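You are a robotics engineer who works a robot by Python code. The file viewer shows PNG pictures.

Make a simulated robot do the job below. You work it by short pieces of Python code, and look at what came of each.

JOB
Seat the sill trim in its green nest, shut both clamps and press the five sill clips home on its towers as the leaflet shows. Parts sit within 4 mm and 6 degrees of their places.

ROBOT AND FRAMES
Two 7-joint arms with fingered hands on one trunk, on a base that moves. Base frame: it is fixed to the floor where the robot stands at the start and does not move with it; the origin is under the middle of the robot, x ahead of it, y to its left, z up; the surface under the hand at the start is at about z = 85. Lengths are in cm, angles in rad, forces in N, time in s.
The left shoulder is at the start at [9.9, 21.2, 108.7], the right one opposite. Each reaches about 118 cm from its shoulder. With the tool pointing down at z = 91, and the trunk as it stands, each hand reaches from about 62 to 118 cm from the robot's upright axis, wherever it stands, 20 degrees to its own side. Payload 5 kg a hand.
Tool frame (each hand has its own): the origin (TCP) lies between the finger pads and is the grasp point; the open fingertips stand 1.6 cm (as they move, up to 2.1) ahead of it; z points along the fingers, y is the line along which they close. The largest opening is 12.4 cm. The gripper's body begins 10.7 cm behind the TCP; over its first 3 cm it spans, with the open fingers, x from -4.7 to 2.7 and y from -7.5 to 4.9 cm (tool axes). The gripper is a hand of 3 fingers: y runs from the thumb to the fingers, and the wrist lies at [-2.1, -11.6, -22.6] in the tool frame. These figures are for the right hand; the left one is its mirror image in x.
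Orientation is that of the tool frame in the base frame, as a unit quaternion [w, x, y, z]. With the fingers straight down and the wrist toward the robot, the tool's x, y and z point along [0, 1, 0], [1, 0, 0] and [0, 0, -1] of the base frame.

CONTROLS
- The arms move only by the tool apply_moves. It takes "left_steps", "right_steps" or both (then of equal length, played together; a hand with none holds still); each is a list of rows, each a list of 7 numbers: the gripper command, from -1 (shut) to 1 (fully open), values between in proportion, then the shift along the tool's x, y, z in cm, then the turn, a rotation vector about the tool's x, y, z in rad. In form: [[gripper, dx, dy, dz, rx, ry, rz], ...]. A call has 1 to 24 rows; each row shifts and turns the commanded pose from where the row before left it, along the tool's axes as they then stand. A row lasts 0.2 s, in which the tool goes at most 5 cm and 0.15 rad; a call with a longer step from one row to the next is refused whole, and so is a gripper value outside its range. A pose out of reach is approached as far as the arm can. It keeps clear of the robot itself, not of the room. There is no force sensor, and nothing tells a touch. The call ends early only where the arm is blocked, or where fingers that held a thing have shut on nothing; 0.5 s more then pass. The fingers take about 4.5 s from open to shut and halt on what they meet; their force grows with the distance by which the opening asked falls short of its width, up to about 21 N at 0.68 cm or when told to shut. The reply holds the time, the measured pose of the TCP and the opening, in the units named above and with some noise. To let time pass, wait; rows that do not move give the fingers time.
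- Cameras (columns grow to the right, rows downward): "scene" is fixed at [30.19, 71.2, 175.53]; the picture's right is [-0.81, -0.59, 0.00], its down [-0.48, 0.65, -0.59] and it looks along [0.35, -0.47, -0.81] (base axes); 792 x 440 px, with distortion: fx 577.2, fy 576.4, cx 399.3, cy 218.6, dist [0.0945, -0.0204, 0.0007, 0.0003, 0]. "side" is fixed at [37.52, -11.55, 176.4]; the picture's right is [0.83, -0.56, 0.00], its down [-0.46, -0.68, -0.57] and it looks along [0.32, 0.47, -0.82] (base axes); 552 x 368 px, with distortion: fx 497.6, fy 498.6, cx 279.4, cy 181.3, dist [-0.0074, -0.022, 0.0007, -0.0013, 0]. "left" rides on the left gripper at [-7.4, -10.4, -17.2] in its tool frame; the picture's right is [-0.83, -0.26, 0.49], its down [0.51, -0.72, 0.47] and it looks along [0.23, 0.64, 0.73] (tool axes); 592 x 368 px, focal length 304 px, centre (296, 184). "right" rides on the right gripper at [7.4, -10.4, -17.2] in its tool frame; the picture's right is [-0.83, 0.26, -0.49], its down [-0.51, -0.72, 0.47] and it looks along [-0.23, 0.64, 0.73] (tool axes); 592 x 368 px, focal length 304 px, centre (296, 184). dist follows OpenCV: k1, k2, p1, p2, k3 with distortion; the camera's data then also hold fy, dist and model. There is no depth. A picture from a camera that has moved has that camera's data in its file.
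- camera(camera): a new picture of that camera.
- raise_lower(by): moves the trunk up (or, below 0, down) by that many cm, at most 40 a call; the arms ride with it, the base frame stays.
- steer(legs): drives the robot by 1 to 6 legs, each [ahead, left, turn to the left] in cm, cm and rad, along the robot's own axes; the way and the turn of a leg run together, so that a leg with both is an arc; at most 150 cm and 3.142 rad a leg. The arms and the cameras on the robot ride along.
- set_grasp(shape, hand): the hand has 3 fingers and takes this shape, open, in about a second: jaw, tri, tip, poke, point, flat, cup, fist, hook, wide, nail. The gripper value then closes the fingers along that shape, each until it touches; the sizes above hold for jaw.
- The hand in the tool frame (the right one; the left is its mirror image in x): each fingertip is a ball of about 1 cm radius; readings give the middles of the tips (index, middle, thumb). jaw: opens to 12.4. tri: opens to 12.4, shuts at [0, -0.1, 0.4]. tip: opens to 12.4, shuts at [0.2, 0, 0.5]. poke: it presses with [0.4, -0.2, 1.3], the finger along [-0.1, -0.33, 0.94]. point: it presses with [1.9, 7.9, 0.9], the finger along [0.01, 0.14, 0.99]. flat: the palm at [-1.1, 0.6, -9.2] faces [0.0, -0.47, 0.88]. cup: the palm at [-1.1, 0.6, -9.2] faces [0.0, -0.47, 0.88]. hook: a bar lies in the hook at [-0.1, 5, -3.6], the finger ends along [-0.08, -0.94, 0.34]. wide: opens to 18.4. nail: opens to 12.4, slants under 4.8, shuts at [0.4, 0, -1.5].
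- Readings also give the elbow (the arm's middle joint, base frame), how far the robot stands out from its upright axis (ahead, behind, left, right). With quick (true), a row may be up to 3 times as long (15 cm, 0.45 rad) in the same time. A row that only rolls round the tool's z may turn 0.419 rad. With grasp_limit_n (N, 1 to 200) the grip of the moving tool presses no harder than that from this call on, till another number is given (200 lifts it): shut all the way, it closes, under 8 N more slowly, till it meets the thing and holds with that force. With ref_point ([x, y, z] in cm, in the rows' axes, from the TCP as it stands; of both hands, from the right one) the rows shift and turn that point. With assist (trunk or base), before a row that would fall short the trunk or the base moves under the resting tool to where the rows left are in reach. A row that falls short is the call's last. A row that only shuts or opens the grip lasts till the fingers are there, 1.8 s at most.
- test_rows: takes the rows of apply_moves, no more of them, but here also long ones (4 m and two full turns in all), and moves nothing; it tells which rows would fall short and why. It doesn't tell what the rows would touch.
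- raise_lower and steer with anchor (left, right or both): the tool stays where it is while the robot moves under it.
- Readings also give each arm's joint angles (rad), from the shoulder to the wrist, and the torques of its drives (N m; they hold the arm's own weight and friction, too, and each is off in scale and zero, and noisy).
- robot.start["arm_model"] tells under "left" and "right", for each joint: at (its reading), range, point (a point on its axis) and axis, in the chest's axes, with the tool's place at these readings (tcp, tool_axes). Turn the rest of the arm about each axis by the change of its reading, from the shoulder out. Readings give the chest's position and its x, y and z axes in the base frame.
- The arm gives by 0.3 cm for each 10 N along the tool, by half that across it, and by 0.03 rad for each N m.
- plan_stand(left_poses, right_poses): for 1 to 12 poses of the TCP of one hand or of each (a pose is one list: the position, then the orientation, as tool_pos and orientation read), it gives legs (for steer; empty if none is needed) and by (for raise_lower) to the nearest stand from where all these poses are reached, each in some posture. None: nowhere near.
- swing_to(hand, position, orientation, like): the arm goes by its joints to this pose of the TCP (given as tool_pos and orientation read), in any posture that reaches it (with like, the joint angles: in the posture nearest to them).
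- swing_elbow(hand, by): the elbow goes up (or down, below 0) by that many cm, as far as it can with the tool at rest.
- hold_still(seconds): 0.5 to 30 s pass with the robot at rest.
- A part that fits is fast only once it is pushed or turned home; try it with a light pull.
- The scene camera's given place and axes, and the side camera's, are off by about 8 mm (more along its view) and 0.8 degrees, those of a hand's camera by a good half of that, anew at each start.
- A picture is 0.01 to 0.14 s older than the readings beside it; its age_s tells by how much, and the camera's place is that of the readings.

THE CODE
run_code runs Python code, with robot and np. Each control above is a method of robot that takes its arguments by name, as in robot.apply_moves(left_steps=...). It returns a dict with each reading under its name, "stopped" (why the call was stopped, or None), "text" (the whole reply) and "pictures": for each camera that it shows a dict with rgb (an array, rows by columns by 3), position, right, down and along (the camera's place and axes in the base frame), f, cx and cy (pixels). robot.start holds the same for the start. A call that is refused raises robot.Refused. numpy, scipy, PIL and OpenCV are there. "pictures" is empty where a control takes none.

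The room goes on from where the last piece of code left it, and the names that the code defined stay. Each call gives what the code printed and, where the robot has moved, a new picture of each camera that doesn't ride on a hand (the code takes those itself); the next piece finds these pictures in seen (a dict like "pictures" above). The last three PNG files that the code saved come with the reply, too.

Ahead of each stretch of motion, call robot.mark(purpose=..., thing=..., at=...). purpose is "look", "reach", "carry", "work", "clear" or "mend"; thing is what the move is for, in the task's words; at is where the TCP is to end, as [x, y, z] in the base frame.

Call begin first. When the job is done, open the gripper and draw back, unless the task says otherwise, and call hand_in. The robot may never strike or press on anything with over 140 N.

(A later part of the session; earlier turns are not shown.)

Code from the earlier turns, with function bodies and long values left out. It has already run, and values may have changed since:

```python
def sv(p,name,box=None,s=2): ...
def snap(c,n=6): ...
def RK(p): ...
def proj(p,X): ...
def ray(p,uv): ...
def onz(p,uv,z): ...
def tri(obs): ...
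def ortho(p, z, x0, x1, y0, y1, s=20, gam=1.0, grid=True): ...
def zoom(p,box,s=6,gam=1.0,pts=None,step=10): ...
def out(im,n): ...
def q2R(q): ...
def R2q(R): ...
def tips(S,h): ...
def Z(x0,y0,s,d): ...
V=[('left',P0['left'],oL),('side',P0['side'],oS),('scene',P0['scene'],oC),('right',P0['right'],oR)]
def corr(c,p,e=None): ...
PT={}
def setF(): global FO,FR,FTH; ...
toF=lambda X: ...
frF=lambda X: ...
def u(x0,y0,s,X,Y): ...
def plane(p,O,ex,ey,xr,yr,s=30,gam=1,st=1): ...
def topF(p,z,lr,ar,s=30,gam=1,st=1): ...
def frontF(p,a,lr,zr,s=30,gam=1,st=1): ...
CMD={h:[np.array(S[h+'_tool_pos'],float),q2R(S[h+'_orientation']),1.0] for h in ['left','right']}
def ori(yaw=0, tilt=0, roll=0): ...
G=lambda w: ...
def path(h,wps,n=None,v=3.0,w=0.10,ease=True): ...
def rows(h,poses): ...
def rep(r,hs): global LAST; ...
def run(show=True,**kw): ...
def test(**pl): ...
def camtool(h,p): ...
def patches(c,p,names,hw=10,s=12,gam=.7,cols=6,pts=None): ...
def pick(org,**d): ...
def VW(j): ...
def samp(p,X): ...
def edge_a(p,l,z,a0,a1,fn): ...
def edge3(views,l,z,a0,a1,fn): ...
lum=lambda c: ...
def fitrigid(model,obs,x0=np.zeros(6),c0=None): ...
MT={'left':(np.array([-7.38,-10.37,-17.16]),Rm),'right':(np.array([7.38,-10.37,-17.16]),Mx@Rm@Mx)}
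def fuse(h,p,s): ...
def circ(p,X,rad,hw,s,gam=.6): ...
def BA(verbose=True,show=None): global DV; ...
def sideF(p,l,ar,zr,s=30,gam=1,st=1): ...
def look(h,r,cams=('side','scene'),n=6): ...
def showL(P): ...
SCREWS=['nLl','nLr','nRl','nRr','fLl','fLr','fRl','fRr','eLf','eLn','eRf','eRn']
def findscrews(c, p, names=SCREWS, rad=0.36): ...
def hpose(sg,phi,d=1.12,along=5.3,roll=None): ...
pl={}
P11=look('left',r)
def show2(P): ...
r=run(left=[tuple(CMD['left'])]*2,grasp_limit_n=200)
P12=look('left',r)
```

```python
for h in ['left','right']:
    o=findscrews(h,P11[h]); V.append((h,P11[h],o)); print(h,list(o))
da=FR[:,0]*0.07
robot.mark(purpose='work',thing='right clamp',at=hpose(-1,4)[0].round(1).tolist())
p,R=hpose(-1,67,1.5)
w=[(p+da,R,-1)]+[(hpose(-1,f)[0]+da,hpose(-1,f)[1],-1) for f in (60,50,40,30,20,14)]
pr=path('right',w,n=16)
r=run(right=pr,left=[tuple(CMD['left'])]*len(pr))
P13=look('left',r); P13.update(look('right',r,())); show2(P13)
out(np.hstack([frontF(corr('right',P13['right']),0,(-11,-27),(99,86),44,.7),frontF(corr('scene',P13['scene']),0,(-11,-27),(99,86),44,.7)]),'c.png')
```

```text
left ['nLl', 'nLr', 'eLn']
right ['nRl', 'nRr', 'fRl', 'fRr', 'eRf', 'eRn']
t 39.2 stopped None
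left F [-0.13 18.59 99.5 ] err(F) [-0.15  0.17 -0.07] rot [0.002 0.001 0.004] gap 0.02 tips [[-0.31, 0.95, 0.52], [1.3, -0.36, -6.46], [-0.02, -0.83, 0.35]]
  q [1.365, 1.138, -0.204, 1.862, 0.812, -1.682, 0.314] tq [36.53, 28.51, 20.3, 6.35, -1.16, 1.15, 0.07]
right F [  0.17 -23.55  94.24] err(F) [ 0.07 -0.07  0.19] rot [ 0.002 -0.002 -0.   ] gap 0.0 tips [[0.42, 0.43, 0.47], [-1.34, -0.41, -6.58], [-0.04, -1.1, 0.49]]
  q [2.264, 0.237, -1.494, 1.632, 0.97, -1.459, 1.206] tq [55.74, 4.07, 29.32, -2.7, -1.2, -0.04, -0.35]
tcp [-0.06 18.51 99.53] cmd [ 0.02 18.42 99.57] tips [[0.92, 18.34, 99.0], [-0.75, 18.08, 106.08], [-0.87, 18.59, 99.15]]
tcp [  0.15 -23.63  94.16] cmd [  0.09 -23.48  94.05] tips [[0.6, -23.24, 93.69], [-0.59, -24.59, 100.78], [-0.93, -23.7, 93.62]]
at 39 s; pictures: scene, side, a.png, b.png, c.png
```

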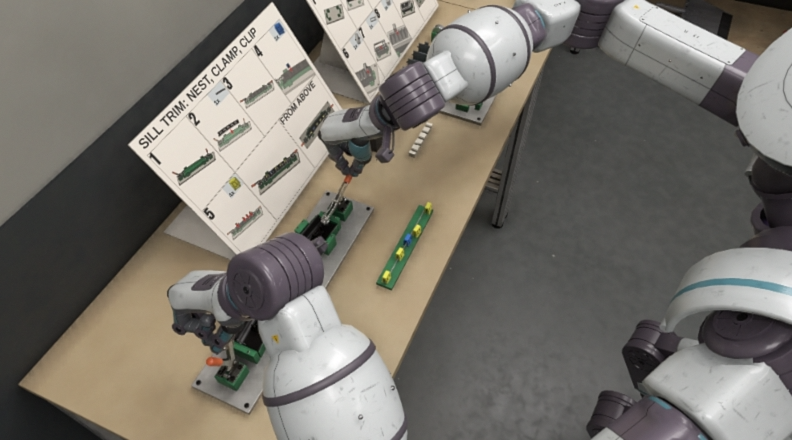

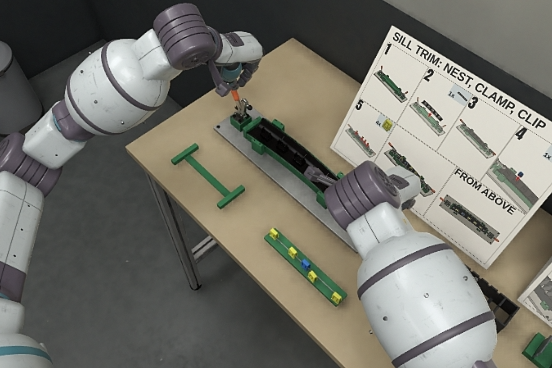

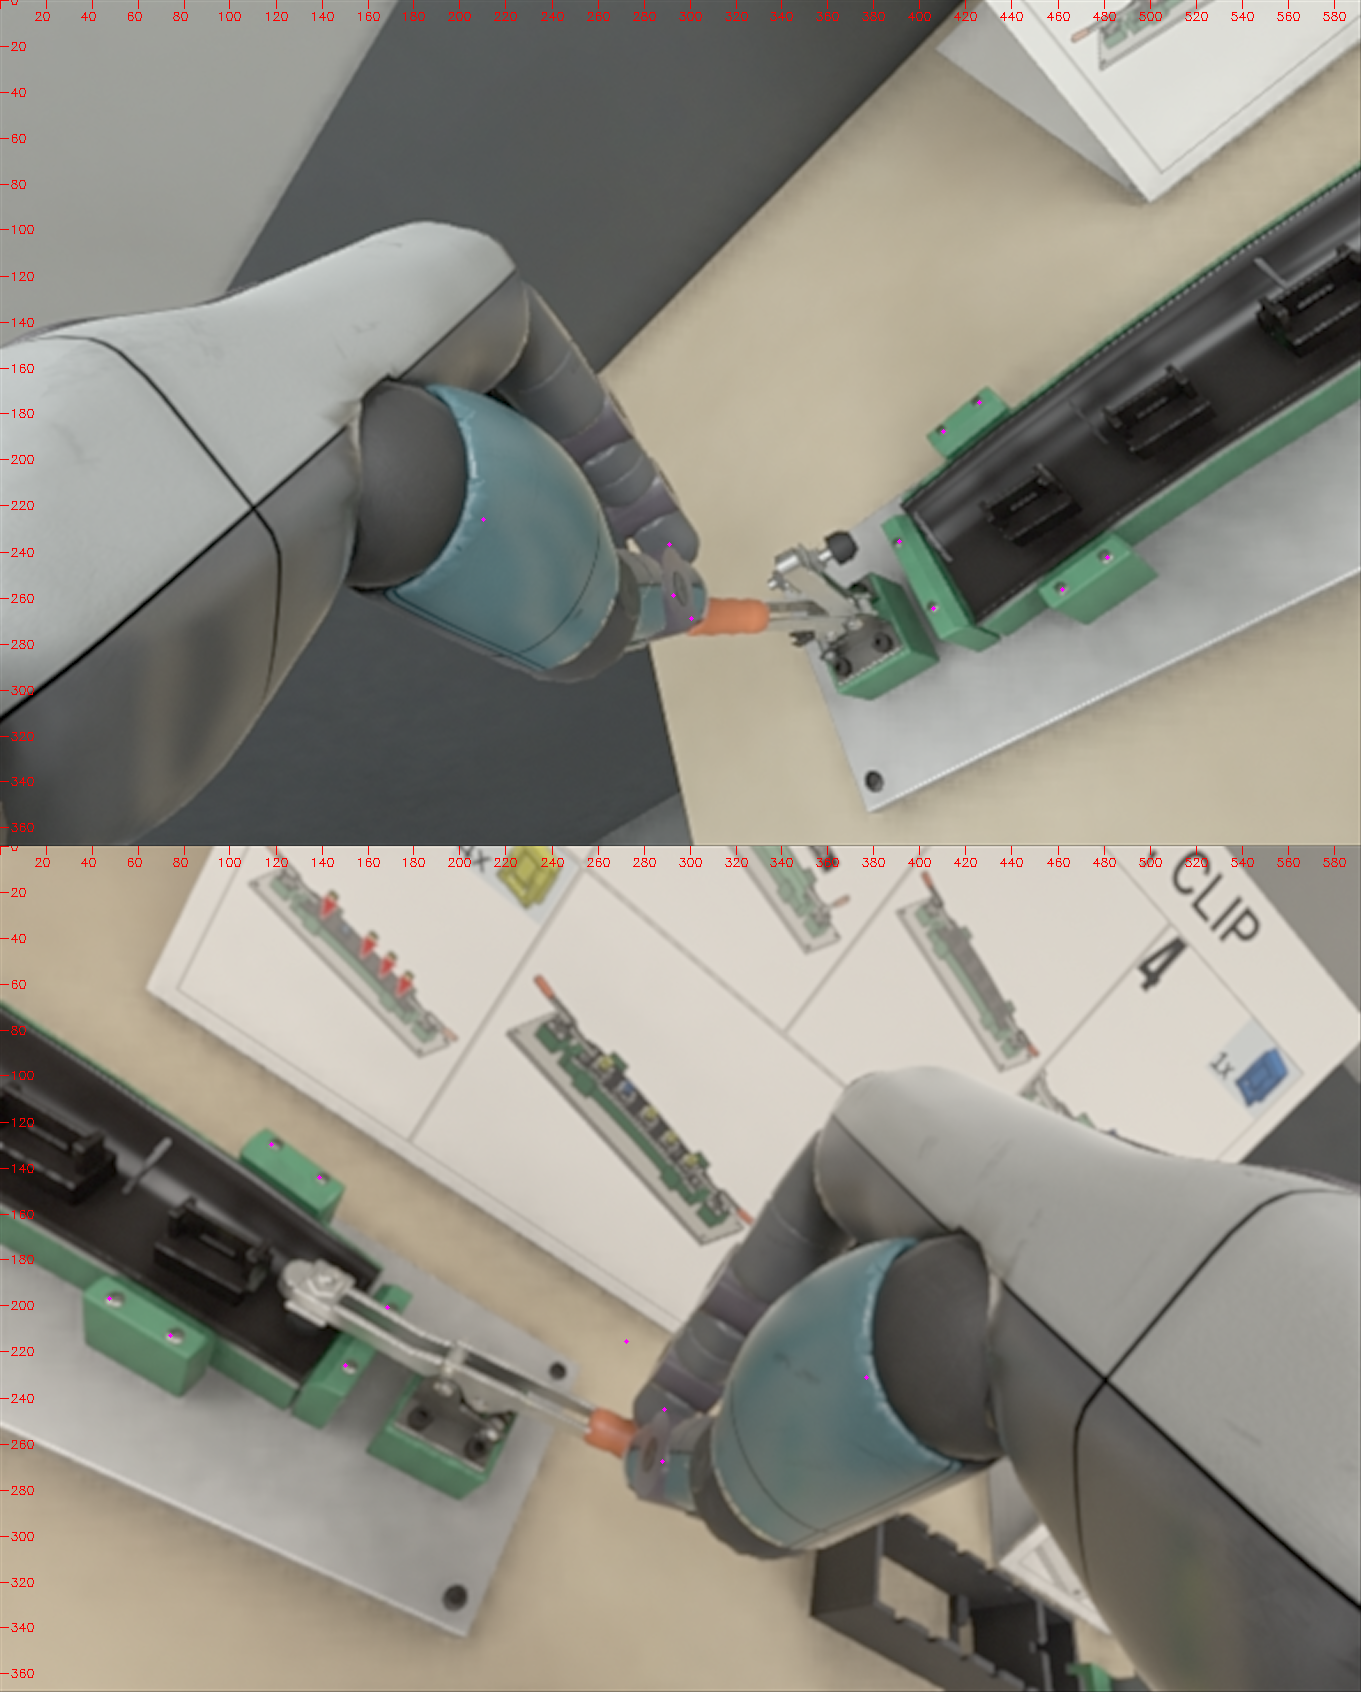

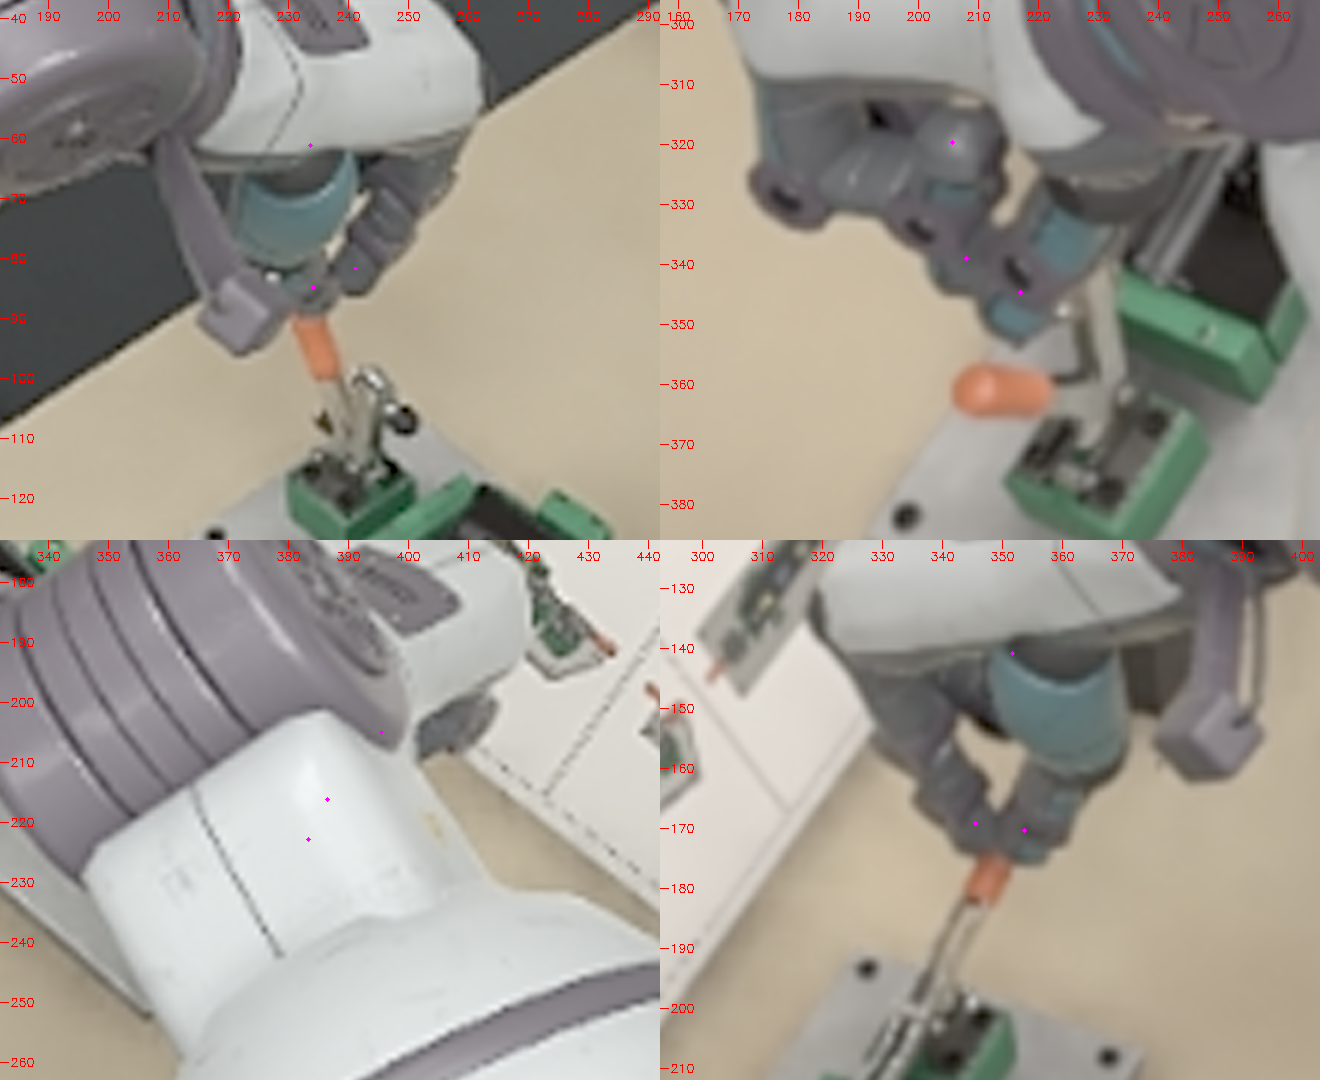

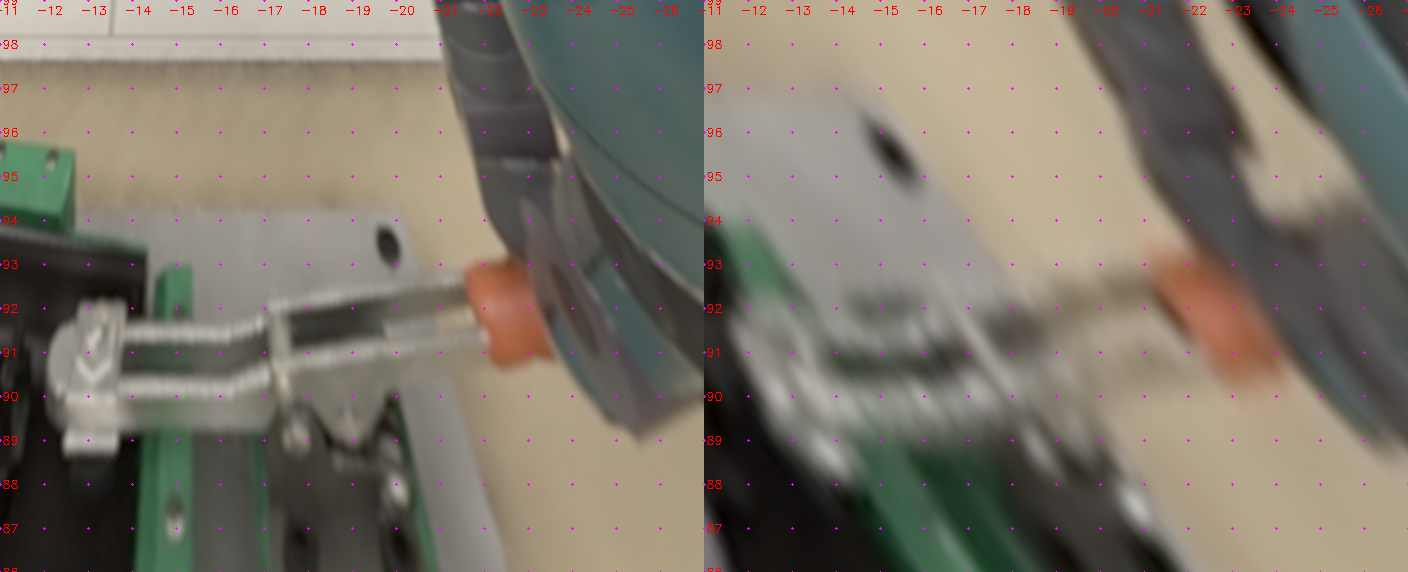

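```python
robot.mark(purpose='work',thing='both clamps',at=hpose(1,3)[0].round(1).tolist())
p,R=hpose(1,67,1.5); dl=FR[:,0]*-0.05
w=[(p+dl,R,-1)]+[(hpose(1,f)[0]+dl,hpose(1,f)[1],-1) for f in (60,50,40,30,20,12)]
pl=path('left',w,n=16)
pr=path('right',[(hpose(-1,3)[0]+da,hpose(-1,3)[1],-1)],n=16)
r=run(right=pr,left=pl)
P14=look('left',r); P14.update(look('right',r,())); show2(P14)
out(np.hstack([frontF(corr('left',P14['left']),0,(27,11),(99,86),44,.7),frontF(corr('right',P14['right']),0,(-11,-27),(99,86),44,.7)]),'c.png')
```

```text
t 42.9 stopped None
left F [-0.25 23.72 94.05] err(F) [-0.23  0.14  0.17] rot [-0.    -0.    -0.003] gap 0.02 tips [[-0.4, 0.75, 0.52], [1.39, -0.39, -6.82], [0.16, -0.6, 0.32]]
  q [1.047, 1.192, 0.061, 1.765, 1.011, -1.459, 0.295] tq [29.42, 37.59, 19.23, 4.31, -1.43, 0.9, 0.06]
right F [  0.09 -24.07  93.39] err(F) [-0.   -0.08  0.3 ] rot [-0.001  0.004  0.002] gap 0.0 tips [[0.41, 0.34, 0.45], [-1.3, -0.38, -6.18], [0.0, -1.19, 0.35]]
  q [2.236, 0.265, -1.48, 1.655, 0.956, -1.424, 1.222] tq [51.34, 4.82, 26.34, -2.5, -0.83, -0.38, -0.47]
tcp [-0.25 23.69 94.02] cmd [-0.03 23.58 93.88] tips [[0.53, 23.32, 93.52], [-1.0, 24.77, 100.86], [-0.83, 23.86, 93.67]]
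tcp [  0.08 -24.08  93.36] cmd [  0.09 -23.99  93.09] tips [[0.44, -23.68, 92.93], [-0.63, -25.34, 99.52], [-1.09, -24.09, 92.95]]
at 43 s; pictures: scene, side, a.png, b.png, c.png
```

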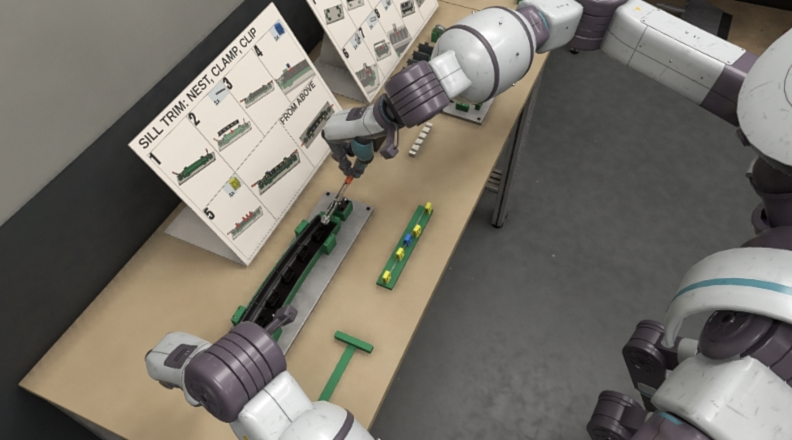

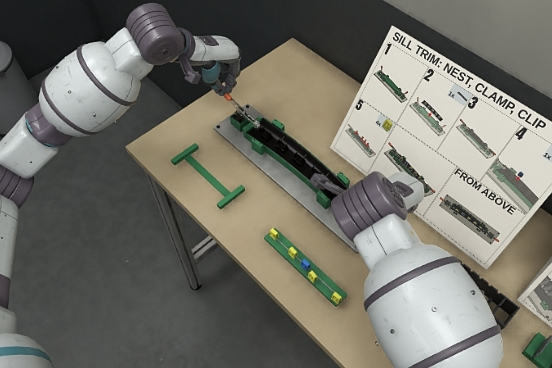

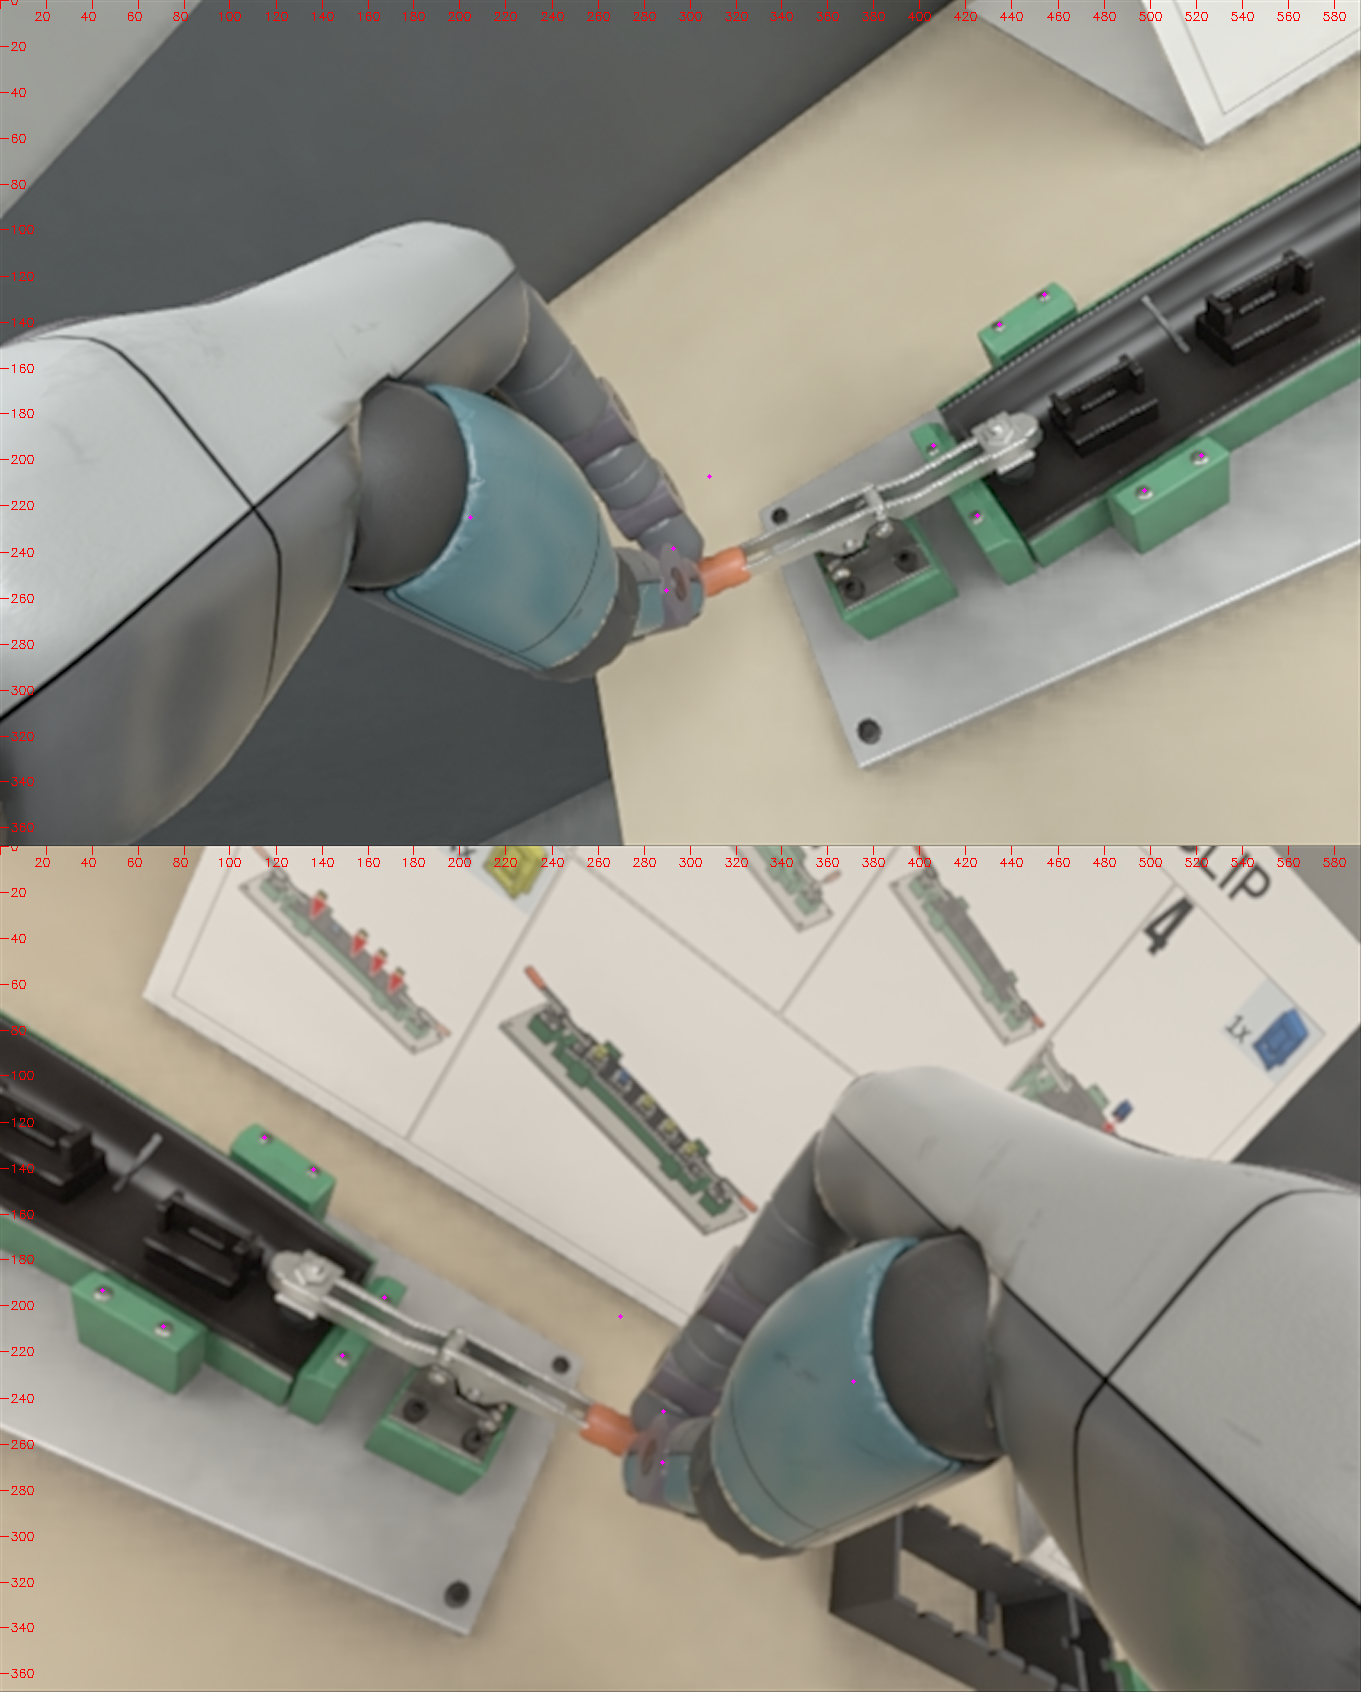

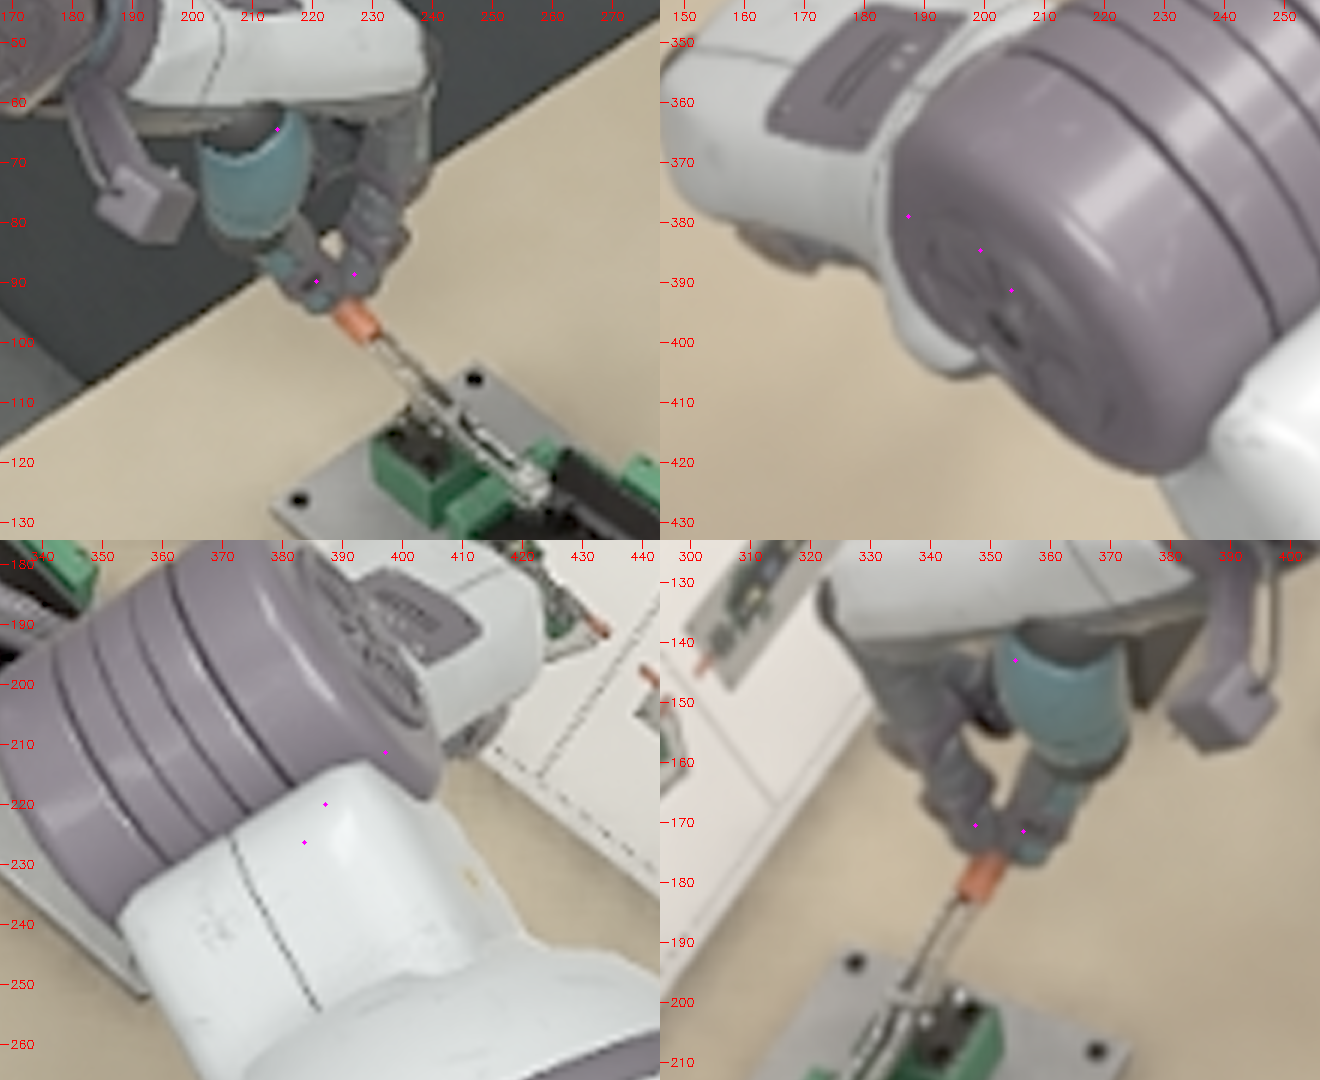

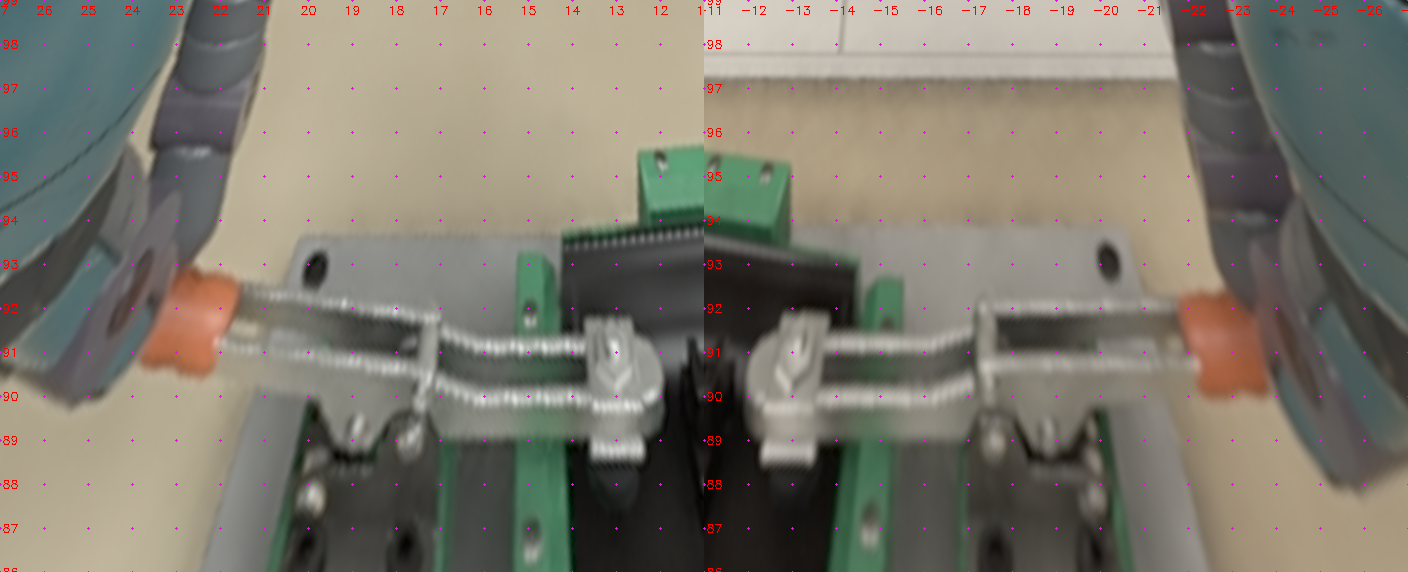

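```python
for h in ['left','right']:
    o=findscrews(h,P14[h]); V.append((h,P14[h],o)); print(h,list(o))
pl=path('left',[(hpose(1,-2)[0]+da,hpose(1,-2)[1],-1)],n=6)
pr=path('right',[(hpose(-1,-2)[0]+da,hpose(-1,-2)[1],-1)],n=6)
r=run(right=pr,left=pl)
P15=look('left',r); P15.update(look('right',r,()))
out(np.hstack([frontF(corr('left',P15['left']),0,(27,11),(99,86),44,.7),frontF(corr('right',P15['right']),0,(-11,-27),(99,86),44,.7)]),'c.png')
```

```text
left ['nLl', 'nLr', 'fLl', 'fLr', 'eLf', 'eLn']
right ['nRl', 'nRr', 'fRl', 'fRr', 'eRn']
t 44.5 stopped None
left F [-0.23 24.09 93.33] err(F) [-0.32 -0.07  0.71] rot [-0.007 -0.003  0.001] gap 0.02 tips [[-0.28, 0.79, 0.44], [1.3, -0.26, -7.11], [0.06, -0.34, 0.24]]
  q [1.005, 1.178, 0.106, 1.742, 1.047, -1.433, 0.276] tq [21.09, 35.79, 13.12, 1.92, -2.13, -0.27, -0.39]
right F [  0.05 -24.03  93.28] err(F) [-0.05  0.13  0.66] rot [-0.006  0.005 -0.   ] gap 0.0 tips [[0.41, 0.34, 0.45], [-1.3, -0.38, -6.18], [0.0, -1.19, 0.35]]
  q [2.229, 0.271, -1.475, 1.658, 0.949, -1.415, 1.229] tq [47.84, 6.26, 20.73, -1.7, 0.35, -1.29, -0.66]
tcp [-0.2  24.07 93.32] cmd [ 0.09 24.16 92.62] tips [[0.62, 23.79, 92.92], [-0.86, 25.39, 100.4], [-0.52, 24.13, 93.06]]
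tcp [  0.06 -24.02  93.24] cmd [  0.09 -24.16  92.62] tips [[0.42, -23.61, 92.82], [-0.69, -25.34, 99.38], [-1.11, -24.02, 92.82]]
at 44 s; pictures: scene, side, c.png
```

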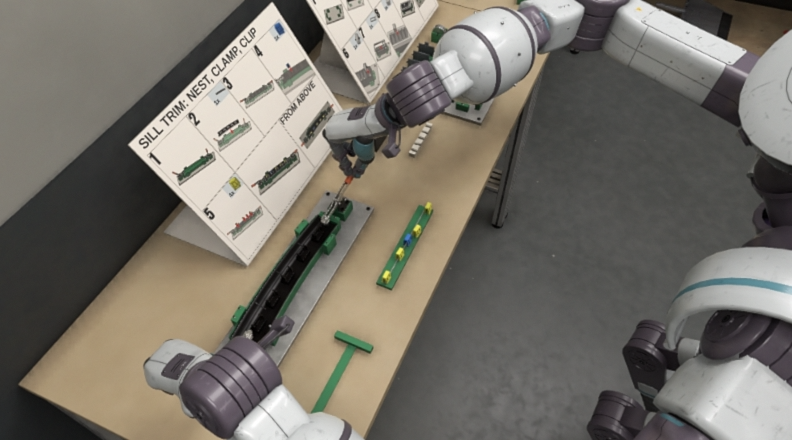

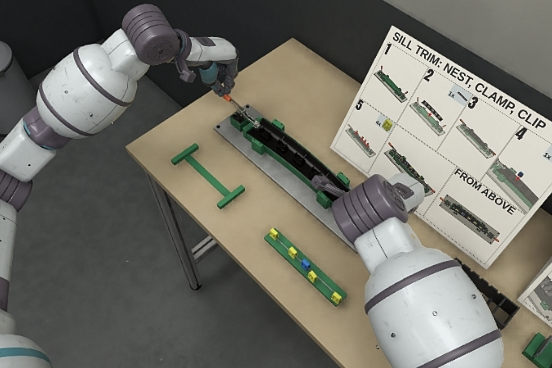

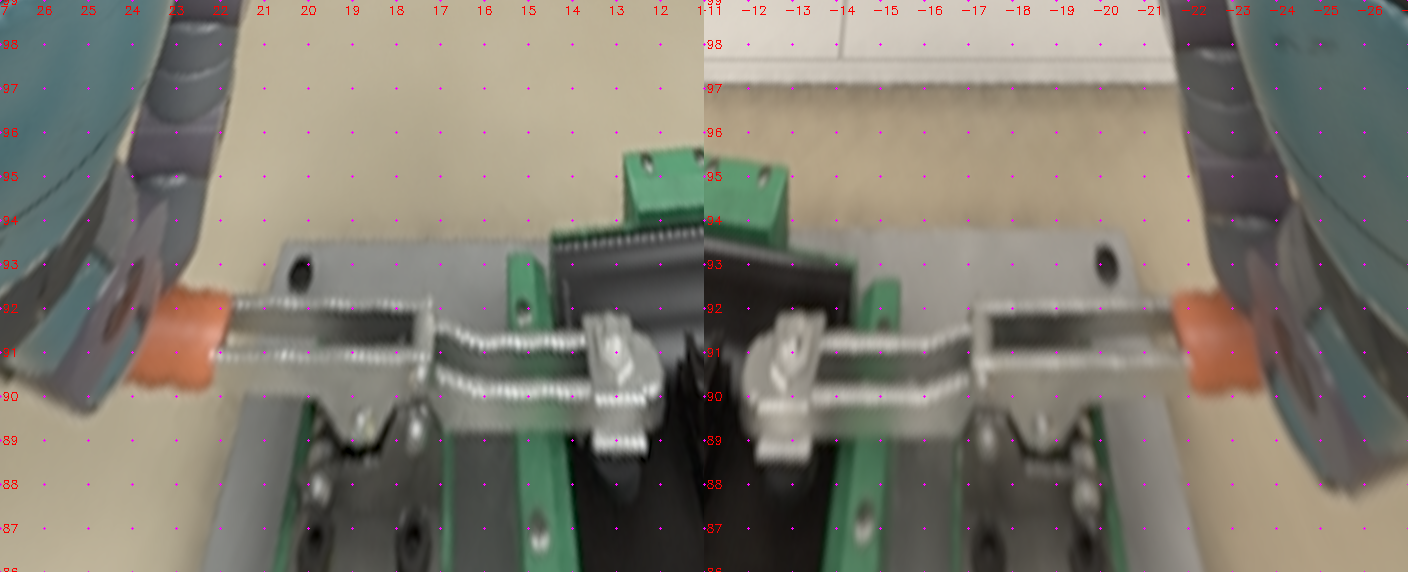

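```python
def fakecam(h,p,R):
    q=dict(P15[h]); q['position']=p+R@MT[h][0]; q['right'],q['down'],q['along']=MT[h][1]@R.T; return q
tw=frF(np.array([[.4,10,90.5],[.7,0,90.5],[.4,-10,90.5],[.4,-10,94],[-15,-8,87],[-15,-17,87],[-15,-26,87]]))
for a_,l_,z_,yw in [(0,33,101,-15),(0,32,101,-25),(2,31,100,-35),(-3,33,101,-25)]:
    q=fakecam('left',frF([a_,l_,z_]),ori(yw,5)); print(yw,np.round(toF(q['position']),1),np.round(proj(q,tw)).tolist())
Rc=ori(0,3)
test(left=path('left',[(frF([0,25,97]),ori(0,3),None),(frF([0,32,101]),ori(-25,5),None)]))
w=[(frF([-1,-24,98]),Rc,None),(frF([-15.15,-17.35,94]),Rc,None),(frF([-15.15,-17.35,87.4]),Rc,None),(frF([-15.7,-26.1,87.4]),ori(5,3),None),(frF([-15.7,-26.1,96]),ori(5,3),None),(frF([-15.,-8,96]),Rc,None),(frF([-15.,-8,87.4]),Rc,None),(frF([.4,10,96]),Rc,None),(frF([.4,10,90]),Rc,None)]
test(right=[(a,b,-1) for a,b,_ in w])
```

```text
-15 [-13.3  28.9 117.2] [[541.0, 122.0], [625.0, 45.0], [720.0, -33.0], [739.0, -78.0], [1056.0, 52.0], [1191.0, -58.0], [1334.0, -172.0]]
-25 [-13.8  30.3 117.2] [[491.0, 117.0], [547.0, 46.0], [606.0, -22.0], [612.0, -57.0], [850.0, 23.0], [908.0, -58.0], [963.0, -135.0]]
-35 [-11.9  31.7 116.2] [[467.0, 114.0], [504.0, 44.0], [543.0, -18.0], [544.0, -50.0], [755.0, 1.0], [778.0, -66.0], [798.0, -124.0]]
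-25 [-16.8  31.3 117.2] [[468.0, 104.0], [521.0, 37.0], [577.0, -25.0], [580.0, -58.0], [787.0, 14.0], [842.0, -60.0], [894.0, -129.0]]
every row is in reach
left fingertips at the last pose, as now bent (base frame): [[70.6, 71.0, 100.5], [69.3, 73.0, 108.0], [69.6, 71.8, 100.6]]
right hand would fall short: row 8, 9 (row 8: joint 2 at its end (1 is at the shoulder); short by 1.3 cm and 0.0 rad; no clear posture reaches the last pose from here; it does with the base 10.0 cm ahead and 0.0 to the left; it does with the tool turned by [0.14, 0.209, 0.017] rad about the base axes; with assist the robot looks for a place from which the rows are in reach)
right fingertips at the last pose, as now bent (base frame): [[74.8, 50.4, 89.5], [74.0, 48.6, 96.2], [73.3, 49.8, 89.6]]
at 44 s; pictures: scene, side
```

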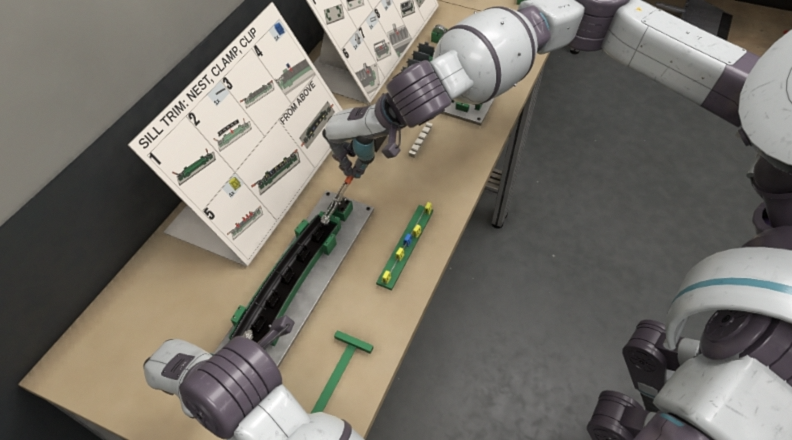

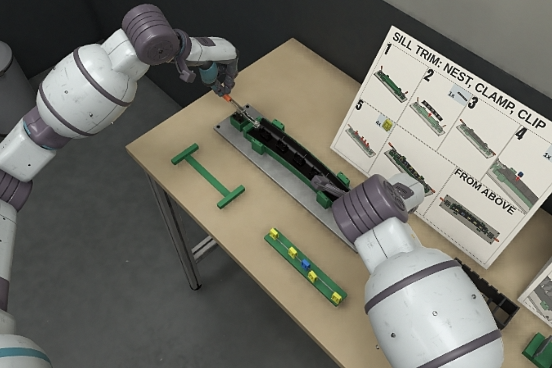

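```python
tw=frF(np.array([[.4,-10,90.5],[.7,0,90.5],[.4,10,90.5],[.4,10,94]]))
for a_,l_,z_,yw,tl_ in [(0,-34,101,25,15),(2,-33,101,30,15),(2,-33,100,35,20)]:
    q=fakecam('right',frF([a_,l_,z_]),ori(yw,tl_)); print(yw,np.round(toF(q['position']),1),np.round(proj(q,tw)).tolist(),'wrist',np.round(toF(frF([a_,l_,z_])+ori(yw,tl_)@[-2.1,-11.6,-22.6]),1))
test(right=path('right',[(frF([0,-25,97]),ori(0,3),None),(frF([2,-35,101]),ori(30,15),None)]))
w=[(frF([-1,22,98]),Rc,None),(frF([-15.15,-17.35,94]),Rc,None),(frF([-15.15,-17.35,87.4]),Rc,None),(frF([-15.7,-26.1,87.4]),ori(5,3),None),(frF([-15.7,-26.1,95]),ori(5,3),None),(frF([-15.7,-20.1,87.4]),ori(-8,3),None),(frF([-15.,-8,96]),Rc,None),(frF([-15.,-8,87.4]),Rc,None),(frF([.4,10,96]),Rc,None),(frF([.4,10,90]),Rc,None),(frF([.4,-10,90]),Rc,None)]
test(left=[(a,b,-1) for a,b,_ in w])
```

```text
25 [-16.2 -33.4 114.9] [[74.0, 124.0], [19.0, 59.0], [-38.0, -2.0], [-40.0, -35.0]] wrist [-14.6 -43.1 119.8]
30 [-14.2 -33.8 114.9] [[80.0, 131.0], [35.0, 65.0], [-11.0, 7.0], [-11.0, -25.0]] wrist [-11.7 -43.3 119.8]
35 [-15.  -35.9 112.6] [[96.0, 132.0], [60.0, 73.0], [23.0, 23.0], [27.0, -5.0]] wrist [-12.1 -45.4 117.3]
every row is in reach
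right fingertips at the last pose, as now bent (base frame): [[84.4, 6.6, 100.6], [83.6, 3.8, 106.9], [83.5, 5.3, 100.3]]
every row is in reach
left fingertips at the last pose, as now bent (base frame): [[78.7, 30.2, 89.5], [77.0, 31.5, 97.0], [77.5, 30.4, 89.6]]
at 44 s; pictures: scene, side
```

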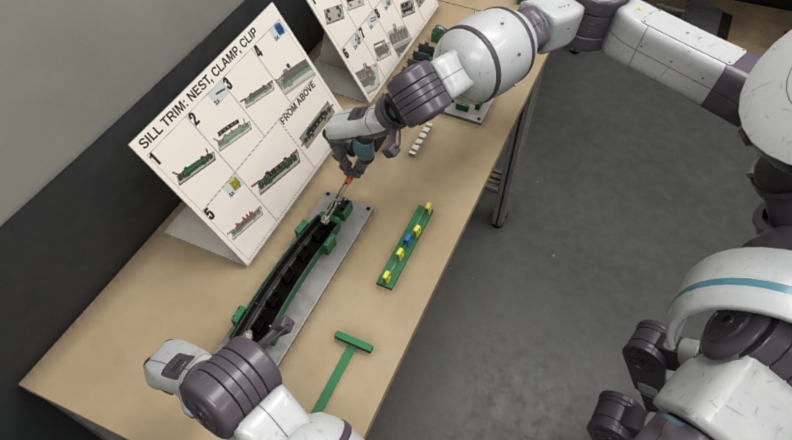

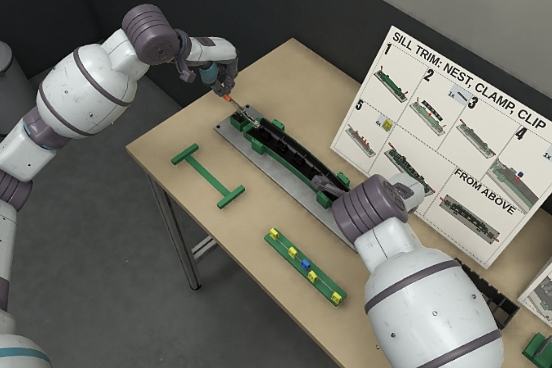

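```python
pr=path('right',[(frF([0.3,-24.5,96.5]),ori(3,4),None),(frF([6,-36,100]),ori(42,18),None)],n=13)
pl=path('left',[(frF([0,23.5,96.5]),Rc,None),(frF([-4.5,13,98]),Rc,G(2.6))],n=13)
test(left=pl,right=pr)
robot.mark(purpose='clear',thing='both clamps',at=frF([-4.5,13,98]).round(1).tolist())
r=run(right=pr,left=pl)
P16=look('left',r,n=10); P16.update(look('right',r,(),n=10)); show2(P16)
```

```text
every row is in reach
left fingertips at the last pose, as now bent (base frame): [[69.8, 51.9, 97.5], [68.0, 53.2, 105.0], [68.5, 52.2, 97.6]]
right fingertips at the last pose, as now bent (base frame): [[88.4, 6.4, 99.6], [88.1, 3.2, 105.8], [87.8, 5.0, 99.2]]
t 47.6 stopped None
left F [-4.77 13.   98.09] err(F) [-0.27  0.    0.09] rot [0.001 0.001 0.003] gap 2.81 tips [[-0.17, 2.32, 0.45], [1.27, -0.45, -5.68], [-0.02, -2.41, 0.32]]
  q [1.154, 1.173, -0.009, 1.983, 1.03, -1.609, 0.52] tq [31.28, 32.75, 20.32, 3.97, -0.48, 1.27, 0.12]
right F [  6.06 -35.82 100.1 ] err(F) [0.06 0.18 0.1 ] rot [-0.002 -0.001 -0.   ] gap 0.0 tips [[0.37, 0.75, 0.57], [-1.27, -0.39, -6.35], [-0.02, -0.85, 0.37]]
  q [2.145, 0.553, -1.293, 1.546, 1.449, -0.857, 0.079] tq [58.06, 2.72, 30.73, 0.04, 0.0, 1.34, -0.12]
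tcp [-4.74 13.06 98.01] cmd [-4.5 13.  98. ] tips [[-2.4, 12.88, 97.67], [-5.48, 14.33, 103.66], [-7.13, 13.04, 97.56]]
tcp [  6.07 -35.91 100.09] cmd [  6. -36. 100.] tips [[6.49, -35.04, 99.78], [5.18, -38.42, 106.01], [5.57, -36.39, 99.48]]
at 48 s; pictures: scene, side, a.png, b.png
```

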